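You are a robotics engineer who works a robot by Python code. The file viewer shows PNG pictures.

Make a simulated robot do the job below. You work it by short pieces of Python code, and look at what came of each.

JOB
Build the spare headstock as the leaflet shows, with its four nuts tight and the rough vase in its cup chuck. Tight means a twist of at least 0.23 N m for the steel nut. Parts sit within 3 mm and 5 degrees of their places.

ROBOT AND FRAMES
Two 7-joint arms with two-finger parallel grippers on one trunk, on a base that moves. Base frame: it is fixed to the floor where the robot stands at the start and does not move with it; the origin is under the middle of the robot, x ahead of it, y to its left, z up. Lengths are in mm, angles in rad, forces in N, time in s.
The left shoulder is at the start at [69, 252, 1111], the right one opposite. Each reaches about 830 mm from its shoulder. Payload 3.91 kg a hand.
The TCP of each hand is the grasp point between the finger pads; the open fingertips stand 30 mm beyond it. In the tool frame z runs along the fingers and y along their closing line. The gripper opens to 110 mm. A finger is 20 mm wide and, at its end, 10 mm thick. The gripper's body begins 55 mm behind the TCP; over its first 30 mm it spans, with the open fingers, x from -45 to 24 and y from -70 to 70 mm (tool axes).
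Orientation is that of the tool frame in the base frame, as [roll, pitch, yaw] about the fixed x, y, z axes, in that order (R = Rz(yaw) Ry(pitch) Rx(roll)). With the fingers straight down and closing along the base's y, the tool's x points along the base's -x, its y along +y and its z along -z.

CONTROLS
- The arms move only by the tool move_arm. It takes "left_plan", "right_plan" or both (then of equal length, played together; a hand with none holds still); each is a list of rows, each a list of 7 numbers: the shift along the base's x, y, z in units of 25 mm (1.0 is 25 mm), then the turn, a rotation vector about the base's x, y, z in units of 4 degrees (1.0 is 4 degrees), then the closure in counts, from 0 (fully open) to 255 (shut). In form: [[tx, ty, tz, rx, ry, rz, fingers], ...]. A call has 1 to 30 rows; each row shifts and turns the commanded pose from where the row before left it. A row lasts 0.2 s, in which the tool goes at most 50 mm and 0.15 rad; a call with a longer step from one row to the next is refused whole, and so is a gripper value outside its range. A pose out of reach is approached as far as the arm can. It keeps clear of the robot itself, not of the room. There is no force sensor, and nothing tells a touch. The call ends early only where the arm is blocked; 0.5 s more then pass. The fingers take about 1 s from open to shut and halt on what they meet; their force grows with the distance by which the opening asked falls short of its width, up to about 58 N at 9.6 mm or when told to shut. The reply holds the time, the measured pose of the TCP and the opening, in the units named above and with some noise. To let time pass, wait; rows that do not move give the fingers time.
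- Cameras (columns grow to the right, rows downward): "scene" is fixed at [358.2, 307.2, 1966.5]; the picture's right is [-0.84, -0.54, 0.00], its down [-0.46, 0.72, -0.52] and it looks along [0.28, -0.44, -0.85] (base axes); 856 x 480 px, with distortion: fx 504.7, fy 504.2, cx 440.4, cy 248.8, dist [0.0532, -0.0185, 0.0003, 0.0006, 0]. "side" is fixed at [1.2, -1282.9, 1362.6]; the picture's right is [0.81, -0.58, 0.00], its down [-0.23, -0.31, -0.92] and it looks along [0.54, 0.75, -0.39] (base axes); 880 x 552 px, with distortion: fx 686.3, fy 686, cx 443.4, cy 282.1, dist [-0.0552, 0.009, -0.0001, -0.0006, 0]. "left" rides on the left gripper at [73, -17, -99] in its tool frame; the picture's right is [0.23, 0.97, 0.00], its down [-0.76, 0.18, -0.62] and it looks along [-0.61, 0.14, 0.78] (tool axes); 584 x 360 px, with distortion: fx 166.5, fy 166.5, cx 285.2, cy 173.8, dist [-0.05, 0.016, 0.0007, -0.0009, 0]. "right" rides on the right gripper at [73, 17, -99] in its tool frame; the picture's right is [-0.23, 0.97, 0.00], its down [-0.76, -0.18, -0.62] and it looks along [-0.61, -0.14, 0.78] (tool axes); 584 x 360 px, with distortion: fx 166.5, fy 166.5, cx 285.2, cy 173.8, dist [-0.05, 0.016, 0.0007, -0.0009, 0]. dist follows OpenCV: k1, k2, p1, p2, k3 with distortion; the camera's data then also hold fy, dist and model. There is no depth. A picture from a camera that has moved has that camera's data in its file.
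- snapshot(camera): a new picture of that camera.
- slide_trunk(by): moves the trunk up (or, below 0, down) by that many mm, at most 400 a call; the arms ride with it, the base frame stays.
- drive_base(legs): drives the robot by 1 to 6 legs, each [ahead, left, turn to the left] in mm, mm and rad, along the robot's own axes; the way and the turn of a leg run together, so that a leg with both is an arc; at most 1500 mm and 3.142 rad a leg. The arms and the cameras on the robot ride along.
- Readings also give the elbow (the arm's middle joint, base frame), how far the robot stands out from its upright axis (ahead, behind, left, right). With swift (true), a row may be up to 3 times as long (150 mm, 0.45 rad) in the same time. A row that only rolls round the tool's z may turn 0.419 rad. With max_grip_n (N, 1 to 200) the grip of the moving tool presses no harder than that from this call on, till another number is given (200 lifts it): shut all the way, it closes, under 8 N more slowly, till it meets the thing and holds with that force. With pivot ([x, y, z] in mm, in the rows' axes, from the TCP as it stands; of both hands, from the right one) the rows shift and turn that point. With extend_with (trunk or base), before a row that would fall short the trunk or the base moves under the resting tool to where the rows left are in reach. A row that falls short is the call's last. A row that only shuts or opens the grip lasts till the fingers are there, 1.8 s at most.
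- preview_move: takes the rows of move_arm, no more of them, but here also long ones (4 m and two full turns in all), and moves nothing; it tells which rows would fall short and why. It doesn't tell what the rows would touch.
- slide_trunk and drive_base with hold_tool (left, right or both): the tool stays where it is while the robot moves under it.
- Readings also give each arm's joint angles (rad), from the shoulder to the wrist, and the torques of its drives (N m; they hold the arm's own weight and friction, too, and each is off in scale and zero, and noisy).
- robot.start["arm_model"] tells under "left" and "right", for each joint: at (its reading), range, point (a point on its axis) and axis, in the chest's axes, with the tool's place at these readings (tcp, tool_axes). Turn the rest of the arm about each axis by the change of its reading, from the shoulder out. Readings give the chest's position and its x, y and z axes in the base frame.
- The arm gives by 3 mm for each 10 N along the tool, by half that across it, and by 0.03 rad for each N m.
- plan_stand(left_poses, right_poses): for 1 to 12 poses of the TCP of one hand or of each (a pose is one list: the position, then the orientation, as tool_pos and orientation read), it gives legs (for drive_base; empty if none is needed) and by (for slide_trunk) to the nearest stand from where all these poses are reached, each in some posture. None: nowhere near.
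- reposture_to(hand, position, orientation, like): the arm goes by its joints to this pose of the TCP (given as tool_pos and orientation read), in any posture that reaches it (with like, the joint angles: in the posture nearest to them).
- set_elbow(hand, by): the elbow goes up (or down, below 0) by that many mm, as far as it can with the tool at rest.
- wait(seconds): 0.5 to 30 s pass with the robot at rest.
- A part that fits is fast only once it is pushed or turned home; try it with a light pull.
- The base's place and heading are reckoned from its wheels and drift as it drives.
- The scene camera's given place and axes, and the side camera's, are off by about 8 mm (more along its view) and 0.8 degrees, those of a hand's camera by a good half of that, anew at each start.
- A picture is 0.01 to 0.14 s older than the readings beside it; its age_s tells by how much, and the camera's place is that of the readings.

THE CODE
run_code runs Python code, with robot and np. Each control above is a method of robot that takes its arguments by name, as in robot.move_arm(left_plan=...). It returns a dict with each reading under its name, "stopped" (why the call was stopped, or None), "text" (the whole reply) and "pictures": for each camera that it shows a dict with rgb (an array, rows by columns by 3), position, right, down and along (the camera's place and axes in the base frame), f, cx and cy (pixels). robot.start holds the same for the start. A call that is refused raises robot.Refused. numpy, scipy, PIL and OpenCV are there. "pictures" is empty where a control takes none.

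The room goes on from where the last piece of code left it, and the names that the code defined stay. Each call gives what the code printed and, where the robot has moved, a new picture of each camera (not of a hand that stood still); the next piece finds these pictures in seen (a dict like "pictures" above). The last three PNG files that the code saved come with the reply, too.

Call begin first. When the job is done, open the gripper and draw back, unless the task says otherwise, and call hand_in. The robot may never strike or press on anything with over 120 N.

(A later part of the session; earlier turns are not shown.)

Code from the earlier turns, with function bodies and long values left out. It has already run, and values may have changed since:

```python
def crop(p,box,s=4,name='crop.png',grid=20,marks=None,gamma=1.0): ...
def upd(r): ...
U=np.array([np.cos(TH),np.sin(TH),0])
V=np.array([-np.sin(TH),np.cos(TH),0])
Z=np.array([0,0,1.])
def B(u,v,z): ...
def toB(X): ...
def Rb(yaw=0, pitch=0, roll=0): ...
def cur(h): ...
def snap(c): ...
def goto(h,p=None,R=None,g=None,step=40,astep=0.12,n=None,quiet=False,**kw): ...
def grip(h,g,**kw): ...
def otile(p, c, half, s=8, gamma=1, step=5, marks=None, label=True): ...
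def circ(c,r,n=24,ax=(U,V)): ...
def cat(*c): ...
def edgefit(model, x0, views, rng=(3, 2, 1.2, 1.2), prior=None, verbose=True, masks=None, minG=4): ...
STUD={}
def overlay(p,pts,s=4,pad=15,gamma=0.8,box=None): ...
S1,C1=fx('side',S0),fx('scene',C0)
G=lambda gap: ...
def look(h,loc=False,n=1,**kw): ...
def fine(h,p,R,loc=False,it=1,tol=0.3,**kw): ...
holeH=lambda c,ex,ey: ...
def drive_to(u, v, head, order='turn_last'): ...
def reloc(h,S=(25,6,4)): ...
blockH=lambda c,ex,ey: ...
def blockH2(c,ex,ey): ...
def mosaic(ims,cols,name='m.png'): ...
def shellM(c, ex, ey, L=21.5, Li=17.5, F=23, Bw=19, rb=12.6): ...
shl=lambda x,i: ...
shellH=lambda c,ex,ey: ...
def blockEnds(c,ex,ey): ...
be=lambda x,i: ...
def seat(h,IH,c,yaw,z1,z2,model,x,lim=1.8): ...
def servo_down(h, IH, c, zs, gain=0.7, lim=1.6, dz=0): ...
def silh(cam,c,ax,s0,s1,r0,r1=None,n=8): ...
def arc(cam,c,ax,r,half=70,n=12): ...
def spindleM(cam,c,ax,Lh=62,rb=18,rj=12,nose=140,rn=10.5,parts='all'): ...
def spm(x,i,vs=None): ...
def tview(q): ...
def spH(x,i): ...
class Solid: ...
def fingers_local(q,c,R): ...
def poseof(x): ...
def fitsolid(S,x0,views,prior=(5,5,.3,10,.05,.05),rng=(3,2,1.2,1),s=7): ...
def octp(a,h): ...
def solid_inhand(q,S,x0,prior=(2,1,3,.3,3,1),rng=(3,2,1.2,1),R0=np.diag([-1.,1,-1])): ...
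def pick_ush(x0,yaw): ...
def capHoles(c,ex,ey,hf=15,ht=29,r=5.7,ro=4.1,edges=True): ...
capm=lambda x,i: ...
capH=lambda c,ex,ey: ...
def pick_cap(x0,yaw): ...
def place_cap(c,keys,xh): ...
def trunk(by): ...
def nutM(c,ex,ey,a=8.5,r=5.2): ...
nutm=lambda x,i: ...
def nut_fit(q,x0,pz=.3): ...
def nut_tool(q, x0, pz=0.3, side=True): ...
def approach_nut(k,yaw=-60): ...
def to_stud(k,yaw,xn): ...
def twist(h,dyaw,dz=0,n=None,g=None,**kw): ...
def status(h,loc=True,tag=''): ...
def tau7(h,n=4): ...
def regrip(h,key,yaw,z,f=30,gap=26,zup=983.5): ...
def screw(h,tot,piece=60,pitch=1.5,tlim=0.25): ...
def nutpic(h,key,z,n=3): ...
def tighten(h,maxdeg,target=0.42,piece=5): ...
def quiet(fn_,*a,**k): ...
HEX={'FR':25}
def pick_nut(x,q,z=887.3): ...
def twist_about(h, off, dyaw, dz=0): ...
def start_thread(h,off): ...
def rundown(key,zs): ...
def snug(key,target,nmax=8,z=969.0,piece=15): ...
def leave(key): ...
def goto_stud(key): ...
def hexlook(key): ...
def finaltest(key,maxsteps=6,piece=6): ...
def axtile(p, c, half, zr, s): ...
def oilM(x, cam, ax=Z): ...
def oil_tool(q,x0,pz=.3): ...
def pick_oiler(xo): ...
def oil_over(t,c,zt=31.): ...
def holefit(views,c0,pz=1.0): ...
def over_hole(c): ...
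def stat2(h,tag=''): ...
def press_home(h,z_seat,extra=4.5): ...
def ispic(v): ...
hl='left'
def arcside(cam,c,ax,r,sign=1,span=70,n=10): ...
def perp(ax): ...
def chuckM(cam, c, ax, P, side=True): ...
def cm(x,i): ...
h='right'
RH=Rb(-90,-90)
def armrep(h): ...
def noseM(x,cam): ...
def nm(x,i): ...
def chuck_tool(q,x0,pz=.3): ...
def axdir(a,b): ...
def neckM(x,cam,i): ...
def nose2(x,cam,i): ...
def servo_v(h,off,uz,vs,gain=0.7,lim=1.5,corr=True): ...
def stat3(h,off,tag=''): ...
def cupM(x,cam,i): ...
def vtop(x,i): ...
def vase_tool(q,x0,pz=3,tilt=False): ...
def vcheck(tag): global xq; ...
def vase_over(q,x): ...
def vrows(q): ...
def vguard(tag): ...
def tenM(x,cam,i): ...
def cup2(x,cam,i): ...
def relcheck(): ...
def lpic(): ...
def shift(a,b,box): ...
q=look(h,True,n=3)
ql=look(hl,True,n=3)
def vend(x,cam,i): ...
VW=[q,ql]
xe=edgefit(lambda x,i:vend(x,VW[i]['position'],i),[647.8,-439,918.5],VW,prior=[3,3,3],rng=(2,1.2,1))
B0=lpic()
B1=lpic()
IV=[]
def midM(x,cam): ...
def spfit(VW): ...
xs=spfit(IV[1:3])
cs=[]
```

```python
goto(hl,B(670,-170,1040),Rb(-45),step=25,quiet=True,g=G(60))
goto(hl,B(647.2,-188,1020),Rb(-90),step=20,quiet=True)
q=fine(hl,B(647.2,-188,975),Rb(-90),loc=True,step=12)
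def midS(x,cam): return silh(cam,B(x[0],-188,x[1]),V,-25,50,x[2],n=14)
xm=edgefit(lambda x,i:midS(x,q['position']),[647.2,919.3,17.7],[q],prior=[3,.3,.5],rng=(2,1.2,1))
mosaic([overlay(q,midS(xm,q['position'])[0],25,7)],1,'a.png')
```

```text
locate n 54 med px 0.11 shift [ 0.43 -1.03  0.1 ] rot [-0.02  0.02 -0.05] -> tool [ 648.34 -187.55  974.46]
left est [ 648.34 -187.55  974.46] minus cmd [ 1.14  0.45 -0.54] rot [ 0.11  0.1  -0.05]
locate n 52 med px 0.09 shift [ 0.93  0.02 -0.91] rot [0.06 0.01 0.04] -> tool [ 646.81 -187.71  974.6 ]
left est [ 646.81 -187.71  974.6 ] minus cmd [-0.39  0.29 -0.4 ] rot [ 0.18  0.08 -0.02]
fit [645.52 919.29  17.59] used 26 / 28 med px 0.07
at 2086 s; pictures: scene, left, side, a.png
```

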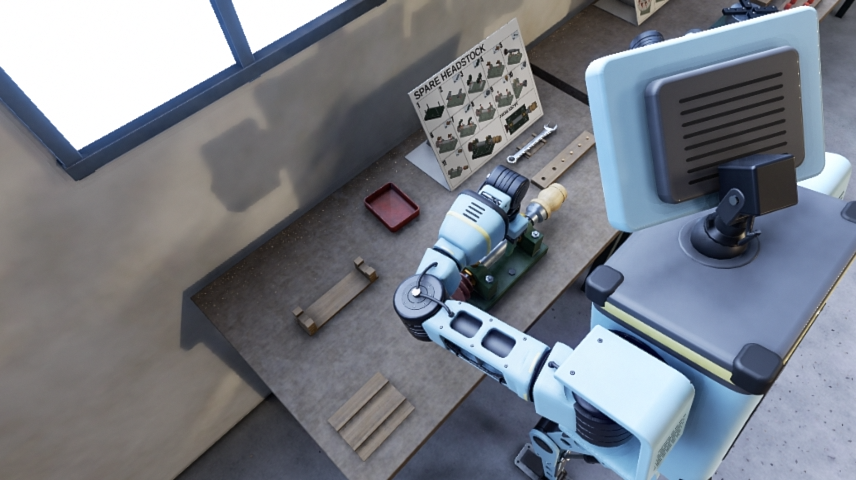

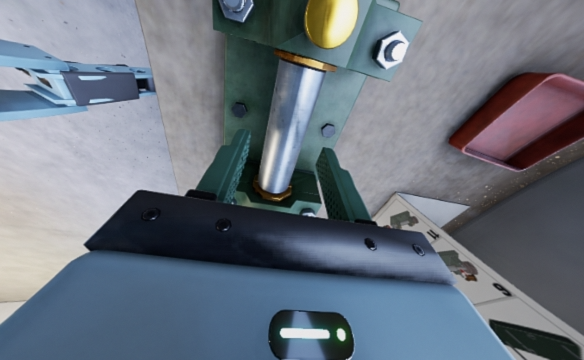

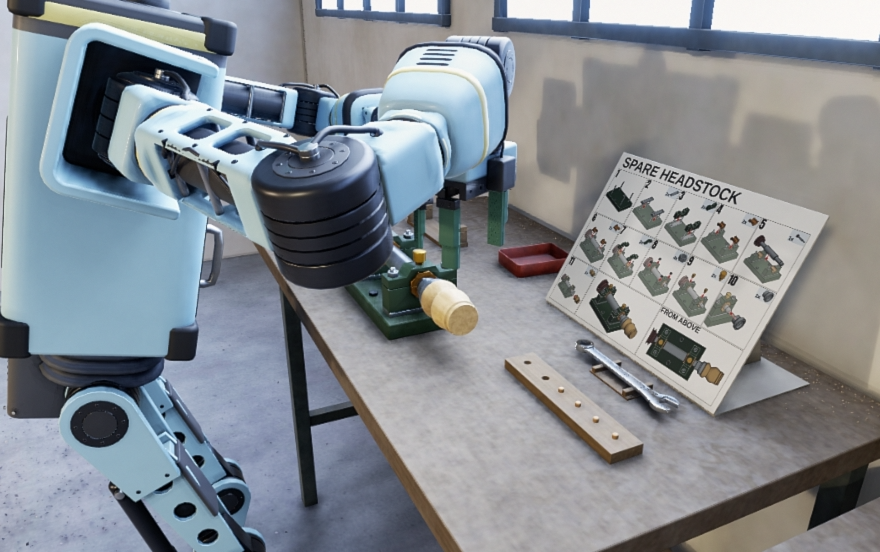

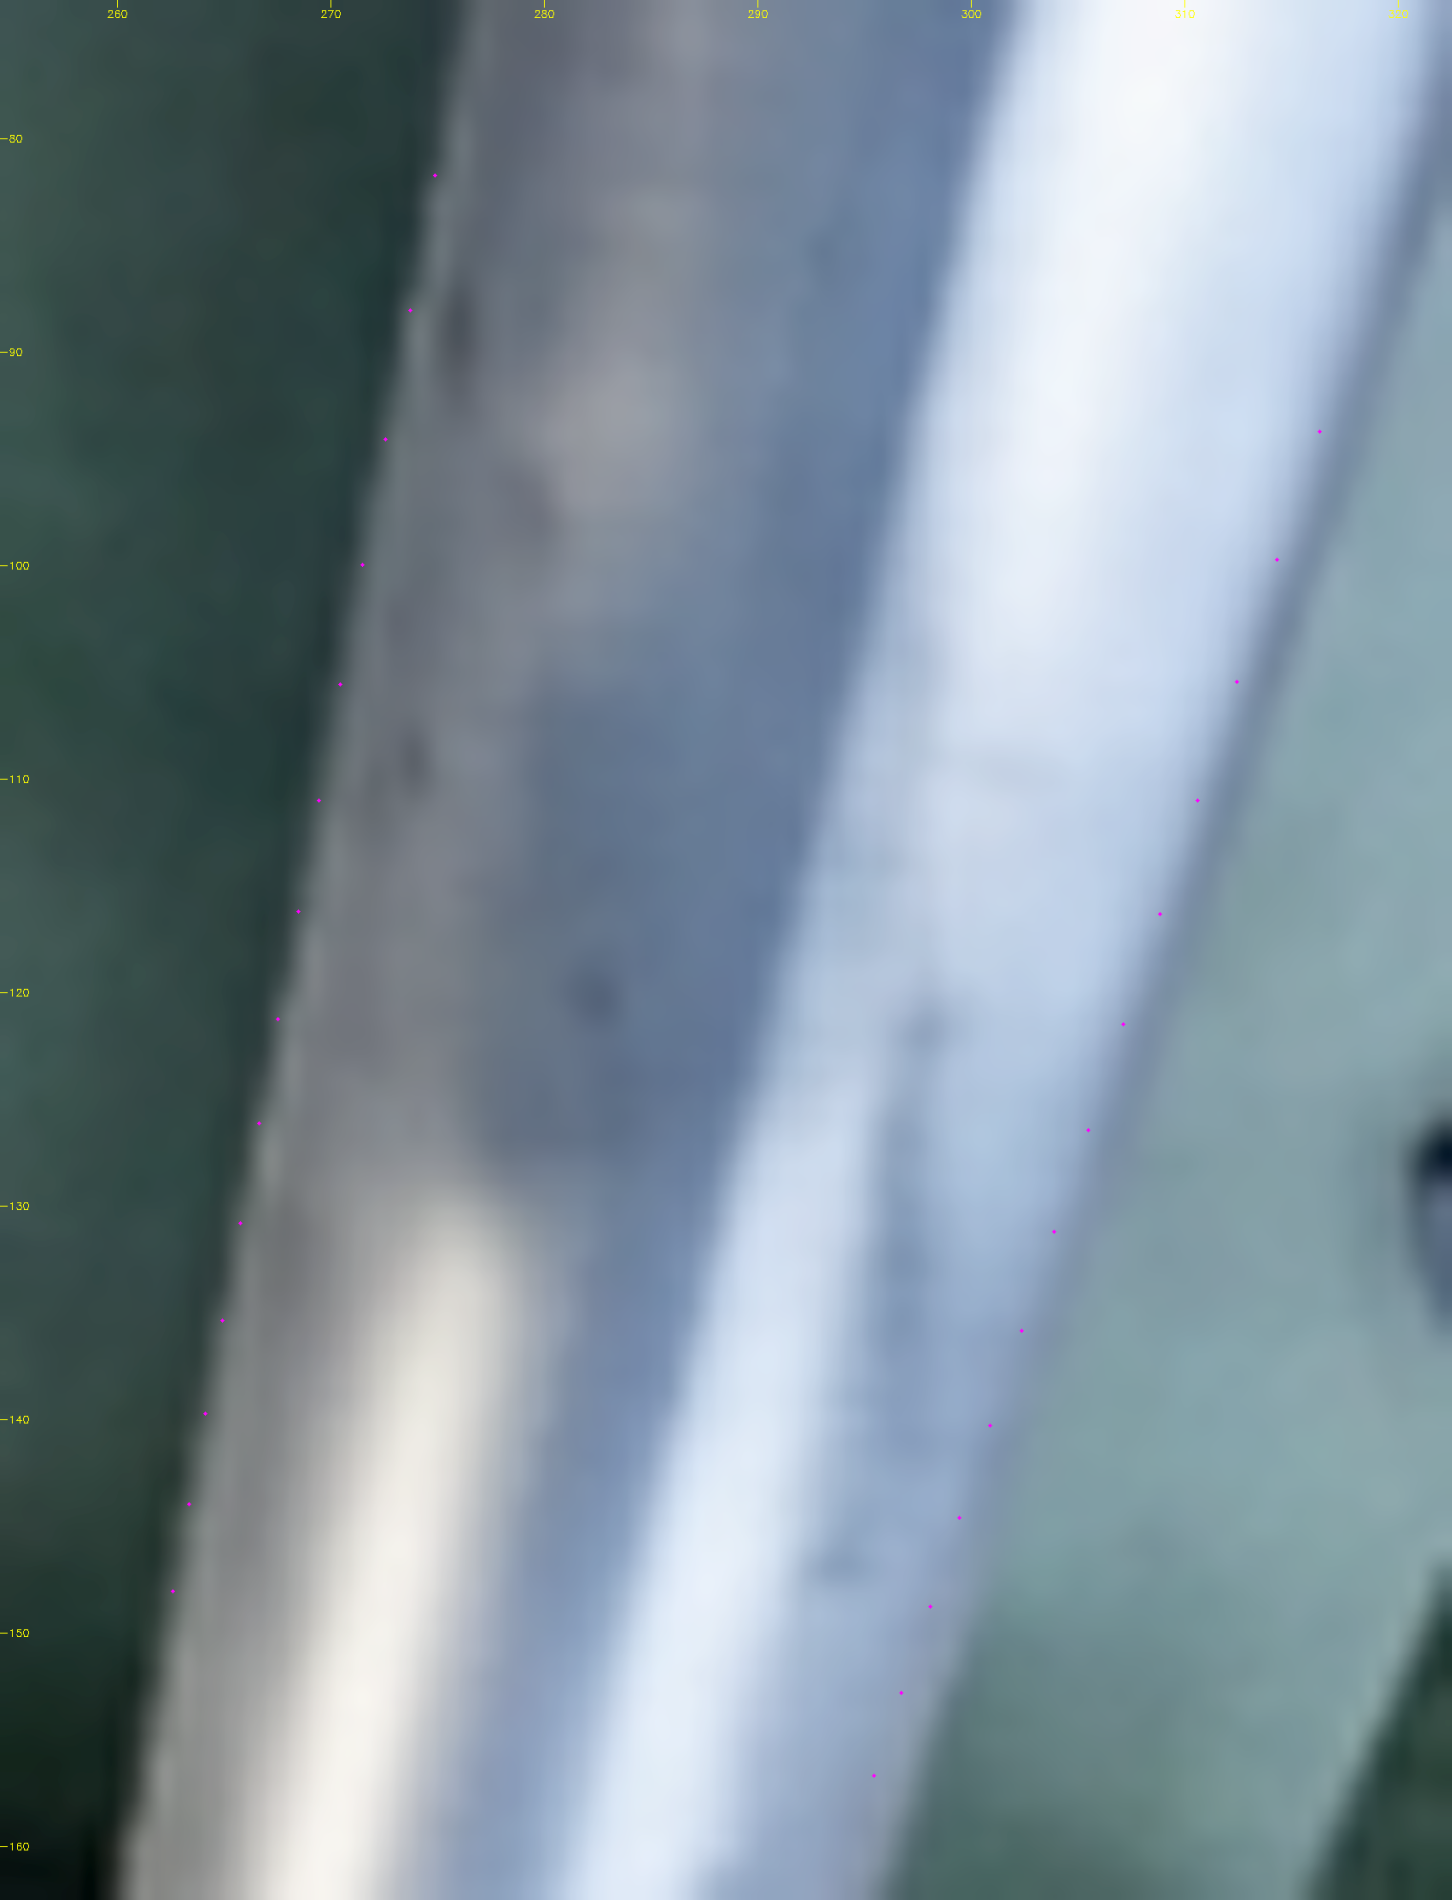

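```python
q=fine(hl,B(646.6,-188,937),Rb(-90),loc=True,step=8,g=G(56))
grip(hl,255,max_grip_n=25)
q=stat2(hl,'gripped');v0=toB(q['tool'][0])[1]
for i in range(4):
    goto(hl,cur(hl)[0]-V*0.9,quiet=True);q=stat2(hl,'step')
    lag=toB(q['tool'][0]-cur(hl)[0])[1];mv_=v0-toB(q['tool'][0])[1]
    if mv_>1.7 or lag>1.6: break
print('moved',mv_)
goto(hl,cur(hl)[0]+V*max(0,lag-0.4),quiet=True)
grip(hl,G(60))
goto(hl,B(646.6,-189,1020),step=10,quiet=True)
goto(hl,B(690,-190,1020),Rb(0),step=20,quiet=True,g=G(100));IV2=[look(hl,True,n=3)]
goto(hl,B(690,-140,1020),Rb(0),step=20,quiet=True);IV2.append(look(hl,True,n=3))
xs2=spfit(IV2[:1]);xs2=spfit(IV2)
goto(hl,B(690,-330,1020),Rb(0),step=20,quiet=True);IV2.append(look(hl,True,n=3))
mosaic([otile(IV2[0],(648,-190,920),(65,130),5),otile(IV2[2],(648,-350,920),(65,130),5)],1,'a.png')
```

```text
locate n 36 med px 0.12 shift [ 0.12 -0.57 -0.01] rot [-0.01  0.08 -0.05] -> tool [ 646.88 -188.11  936.99]
left est [ 646.88 -188.11  936.99] minus cmd [ 0.28 -0.11 -0.01] rot [ 0.15  0.1  -0.08]
locate n 36 med px 0.11 shift [ 0.11 -0.58  0.03] rot [ 0.01  0.07 -0.02] -> tool [ 646.87 -188.07  937.08]
left est [ 646.87 -188.07  937.08] minus cmd [ 0.27 -0.07  0.08] rot [ 0.17  0.09 -0.05]
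left gap 36.6
gripped tool [ 646.59 -188.16  937.31] lag [-0.01 -0.16  0.31] tau [17.11, -1.09, 8.0, 3.2, 0.5, 0.1, -0.11]
step tool [ 646.66 -188.47  937.24] lag [0.06 0.43 0.24] tau [17.78, -0.36, 8.27, 2.48, 0.23, -0.13, -0.07]
step tool [ 646.62 -188.71  937.27] lag [0.02 1.09 0.27] tau [17.1, -1.02, 8.3, 3.21, 0.49, 0.39, -0.16]
step tool [ 646.56 -188.81  937.29] lag [-0.04  1.89  0.29] tau [17.23, -2.74, 8.46, 3.14, 0.49, 0.91, -0.02]
moved 0.6459131548493247
left gap 59.8
locate n 109 med px 0.05 shift [ 0.26  0.39 -0.33] rot [-0.08 -0.08 -0.03] -> tool [ 688.58 -189.12 1019.93]
left est [ 688.58 -189.12 1019.93] minus cmd [-1.42  0.88 -0.07] rot [ 0.1   0.1  -0.17]
locate n 98 med px 0.06 shift [-0.03  0.44  0.13] rot [-0.09 -0.05 -0.01] -> tool [ 688.78 -139.58 1019.16]
left est [ 688.78 -139.58 1019.16] minus cmd [-1.22  0.42 -0.84] rot [ 0.09  0.1  -0.2 ]
fit [ 646.33 -188.75  918.51   61.55   18.19] used 36 / 44 med px 0.12
fit [ 646.47 -188.9   919.77   61.     18.37] used 70 / 88 med px 0.11
locate n 75 med px 0.09 shift [ 0.27  0.72 -0.7 ] rot [ 0.   -0.05  0.06] -> tool [ 688.16 -329.36 1019.77]
left est [ 688.16 -329.36 1019.77] minus cmd [-1.84  0.64 -0.23] rot [ 0.16  0.1  -0.13]
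at 2107 s; pictures: scene, left, side, a.png
```

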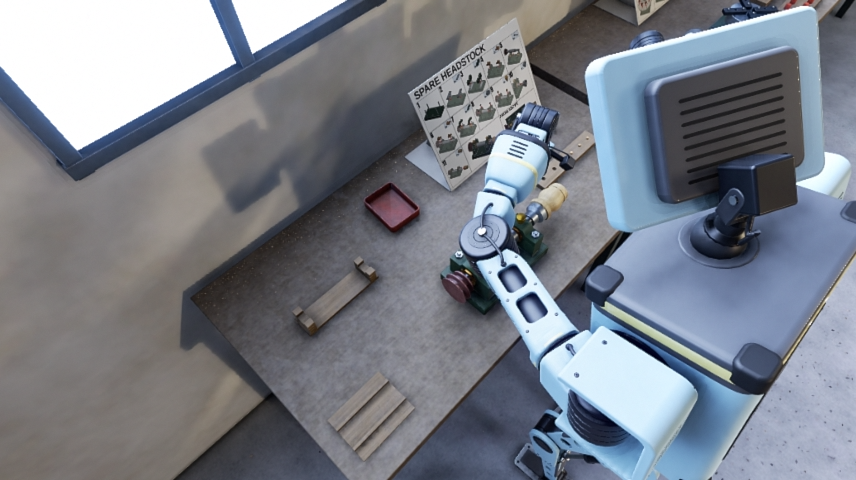

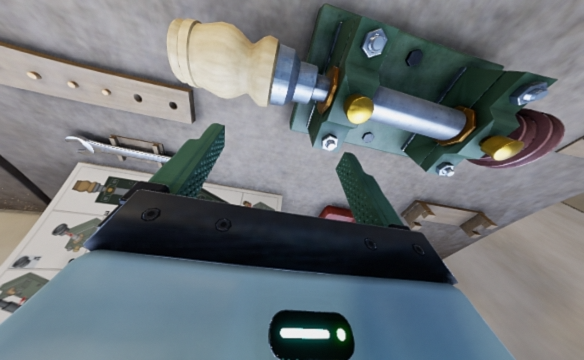

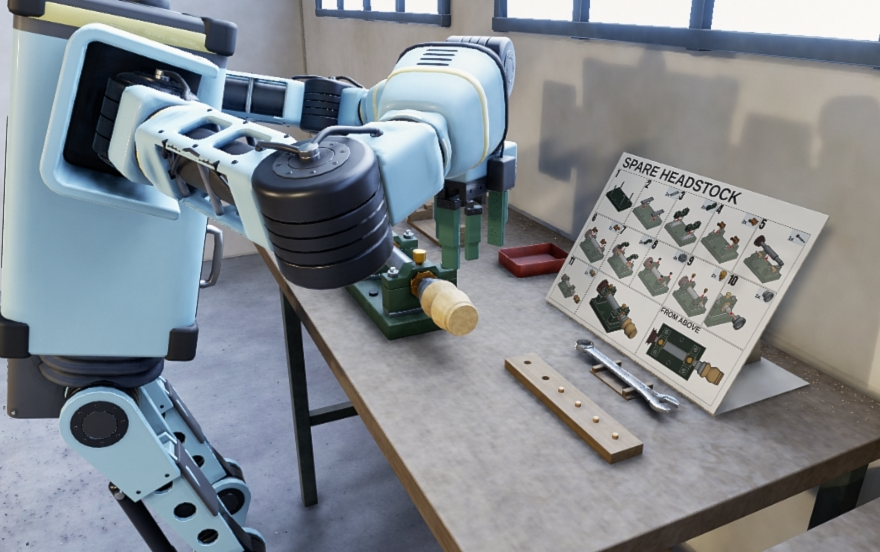

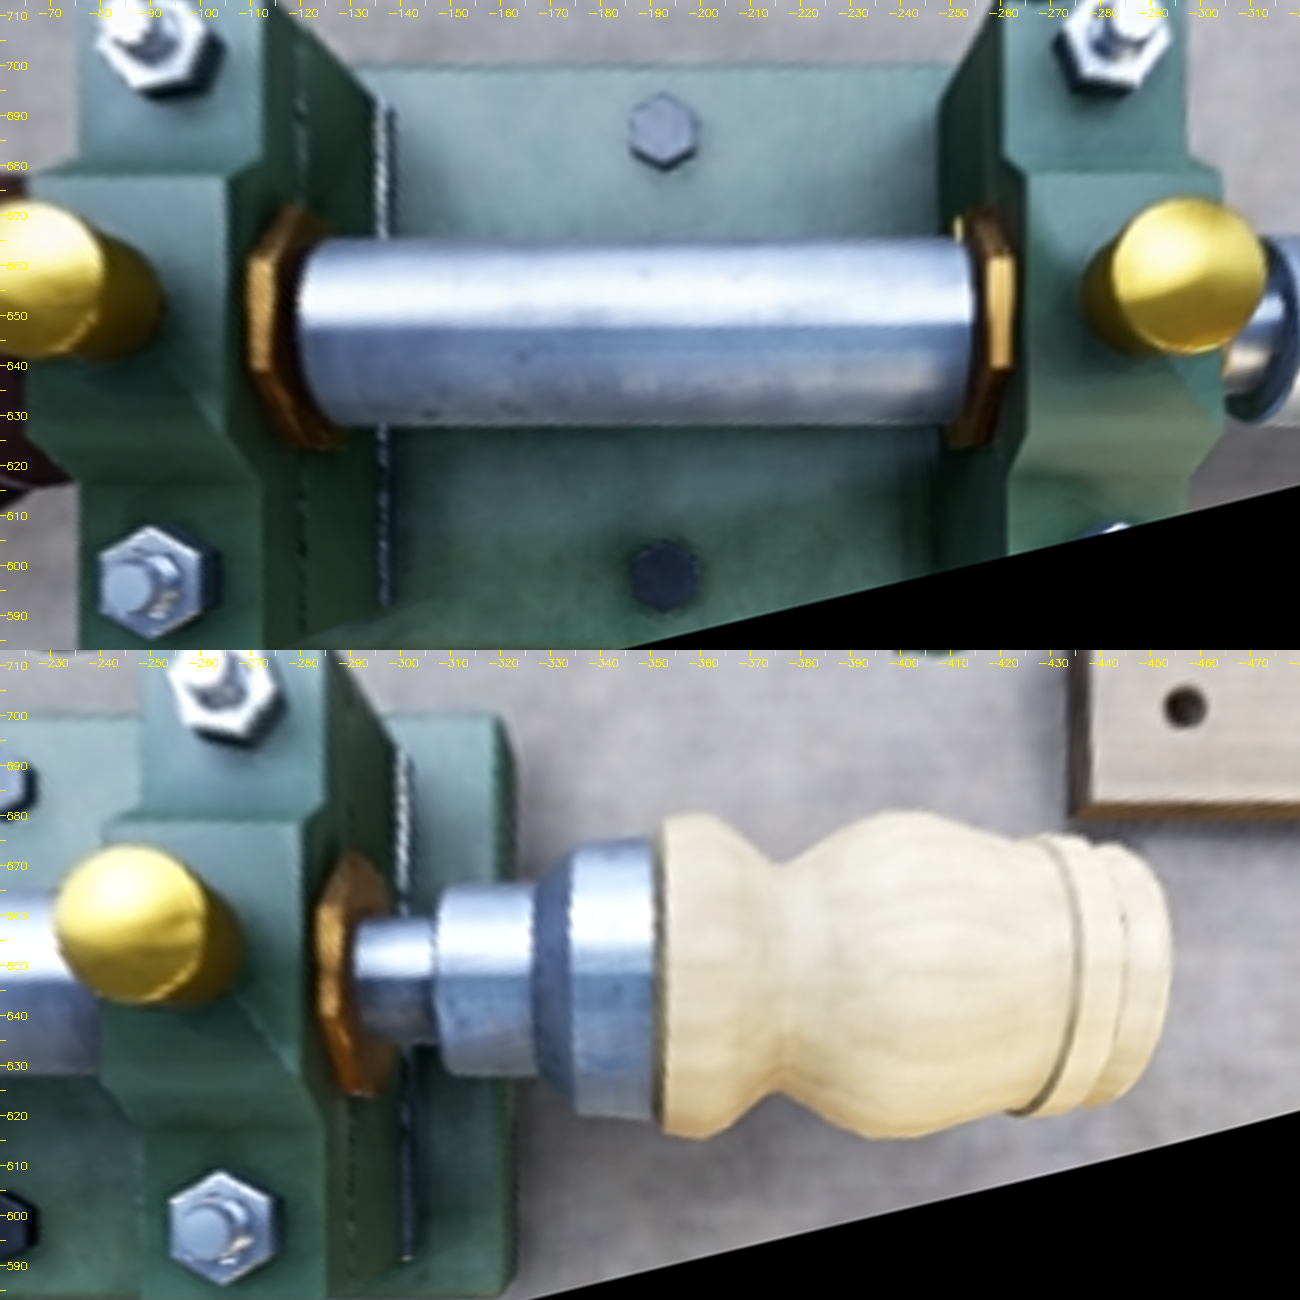

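```python
goto(hl,B(680,-250,1100),Rb(0),step=25,quiet=True)
goto(hl,B(580,170,1130),Rb(0),step=35,quiet=True,g=0)
goto(h,B(540,-640,1130),Rb(-60),step=30,quiet=True,g=0)
r=upd(robot.wait(seconds=5));print(r['left_finger_gap'],r['right_finger_gap'])
Sf=snap('side');Cf=snap('scene')
mosaic([crop(S1,(240,140,880,500),1.5,None),crop(Sf,(240,140,880,500),1.5,None),crop(C1,(260,10,640,480),1.6,None),crop(Cf,(260,10,640,480),1.6,None)],2,'a.png')
```

```text
109.6 109.9
at 2118 s; pictures: scene, right, left, side, a.png
```

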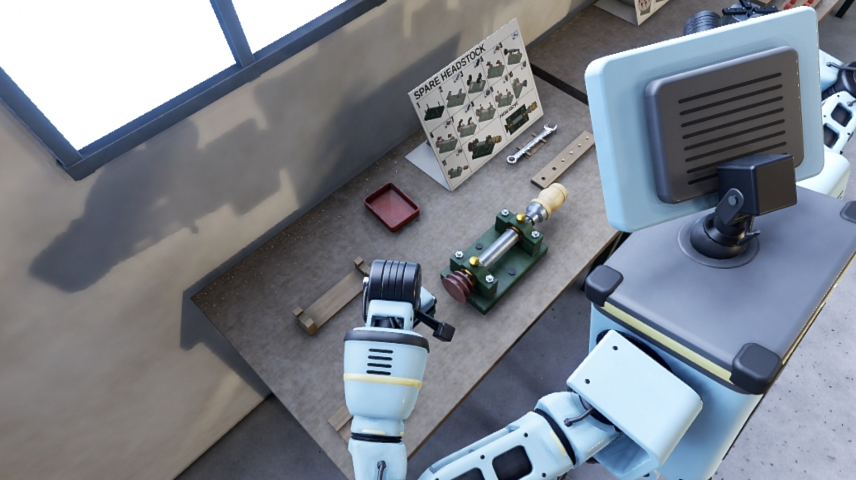

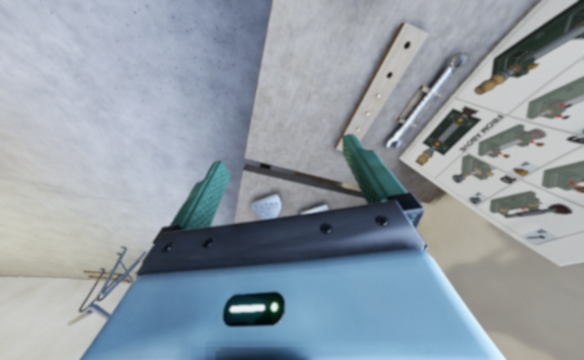

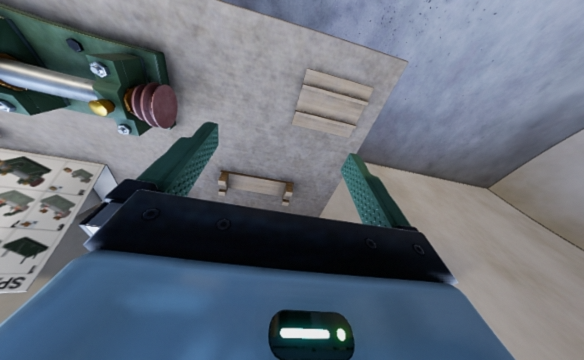

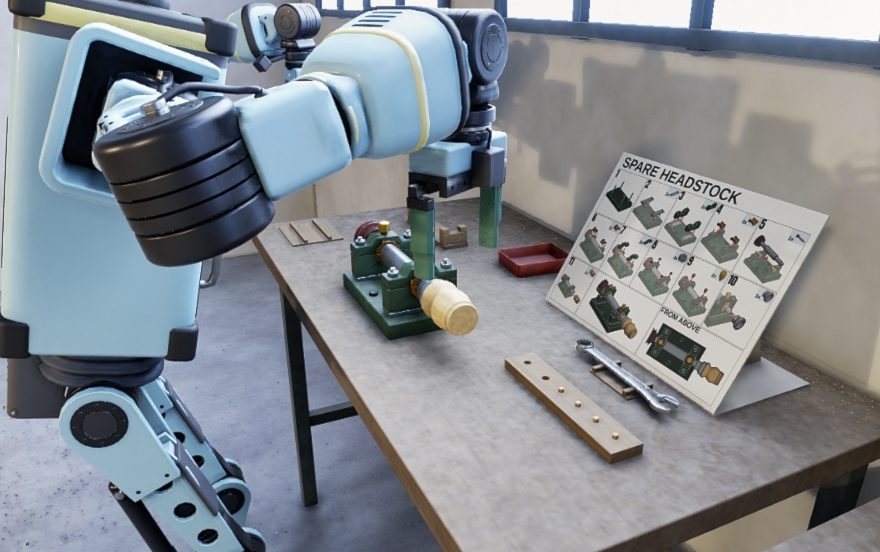

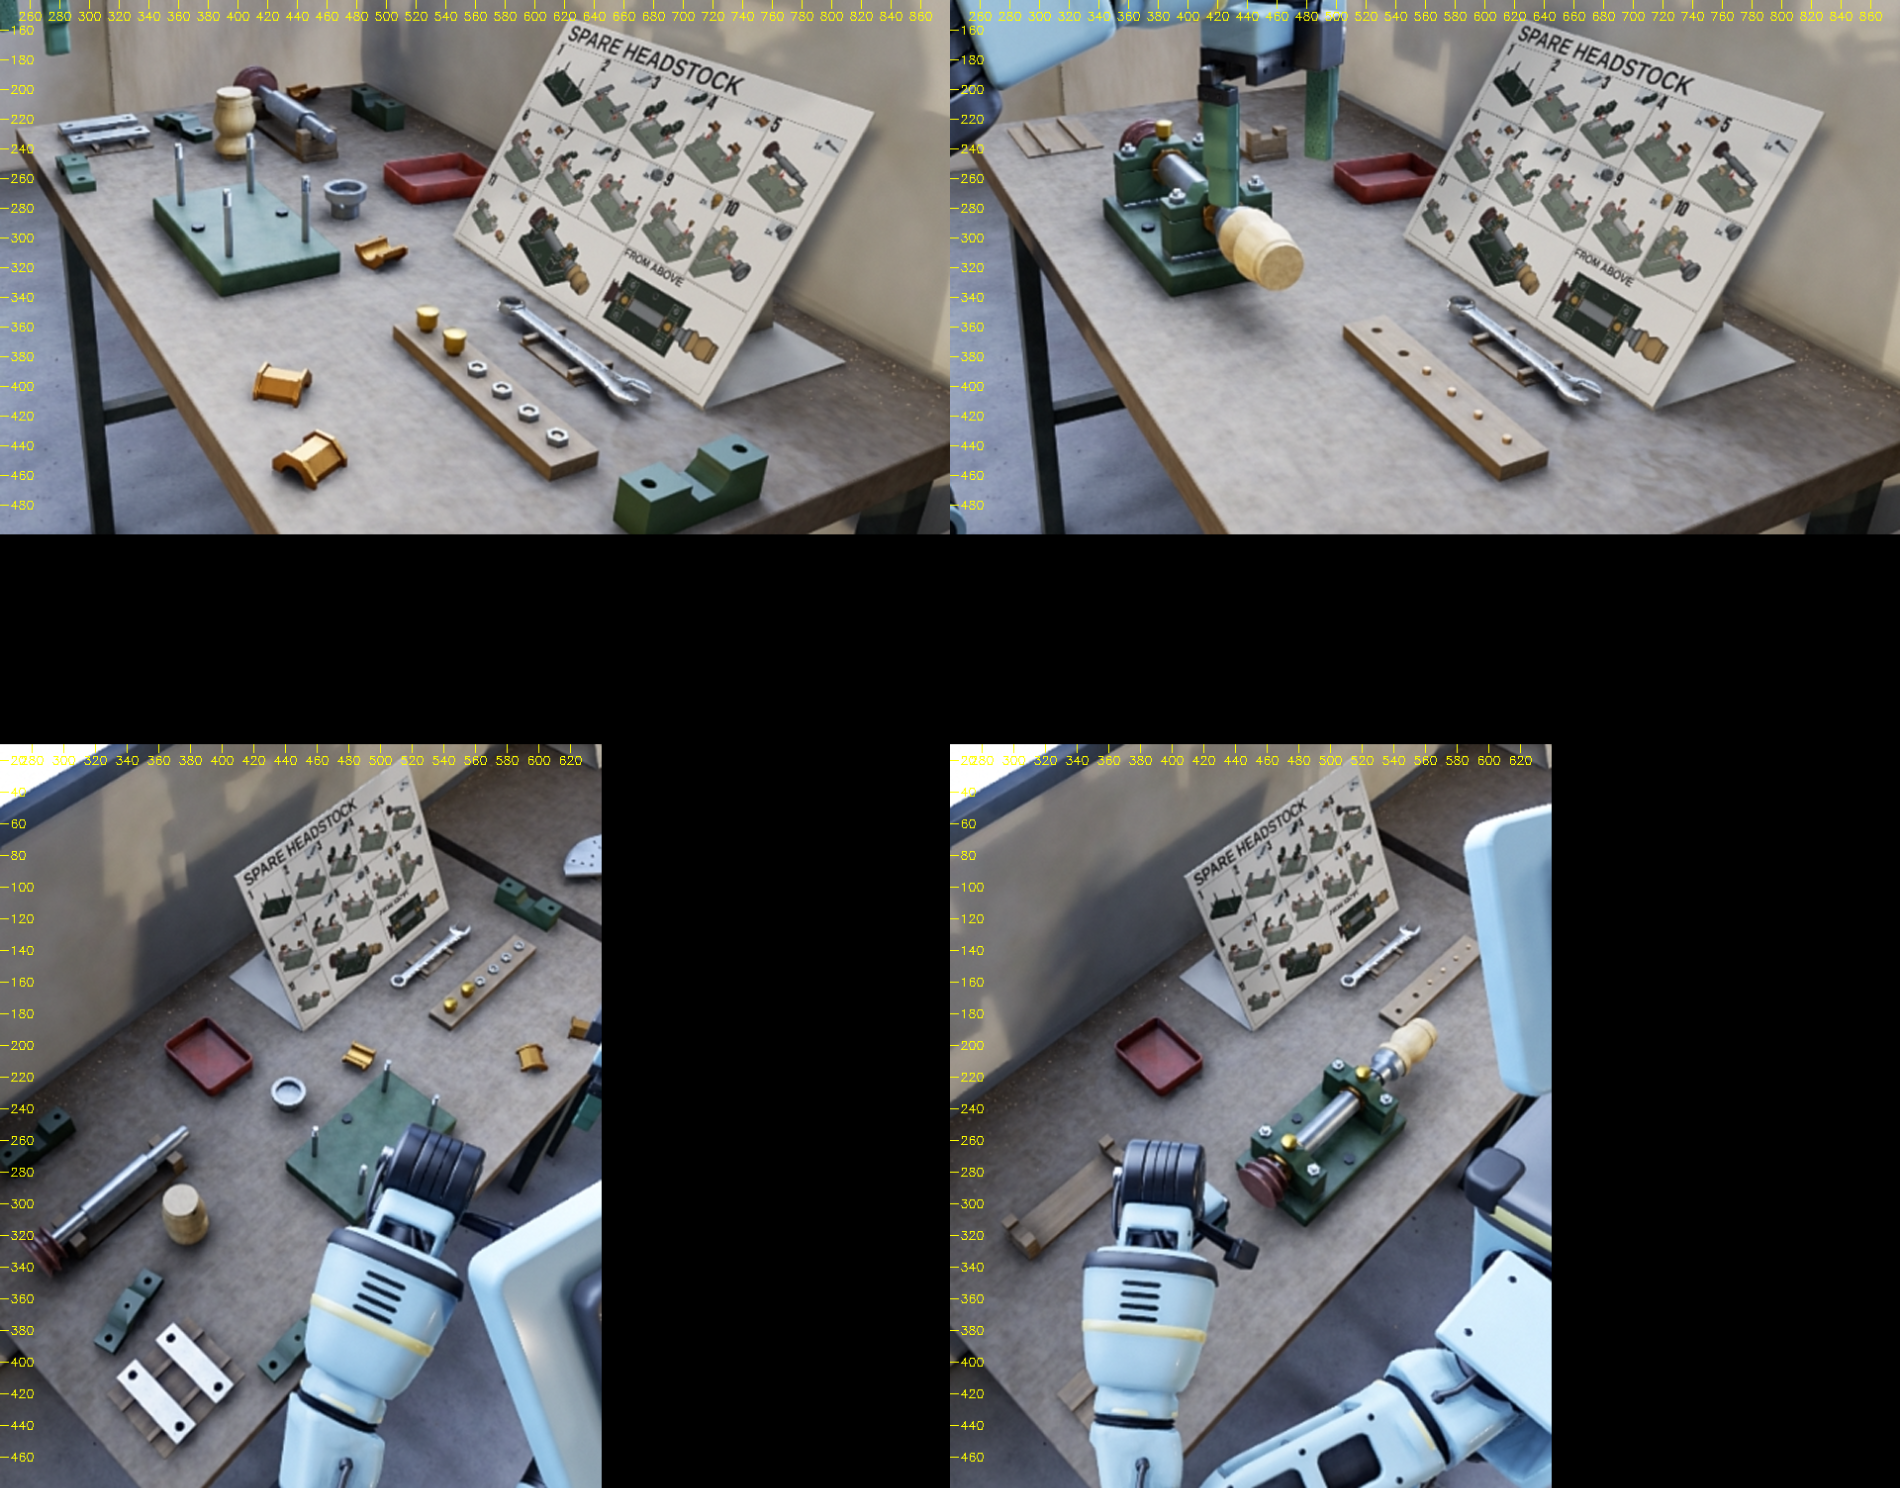

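Request:
hand_in()

```text
Handed in.
```

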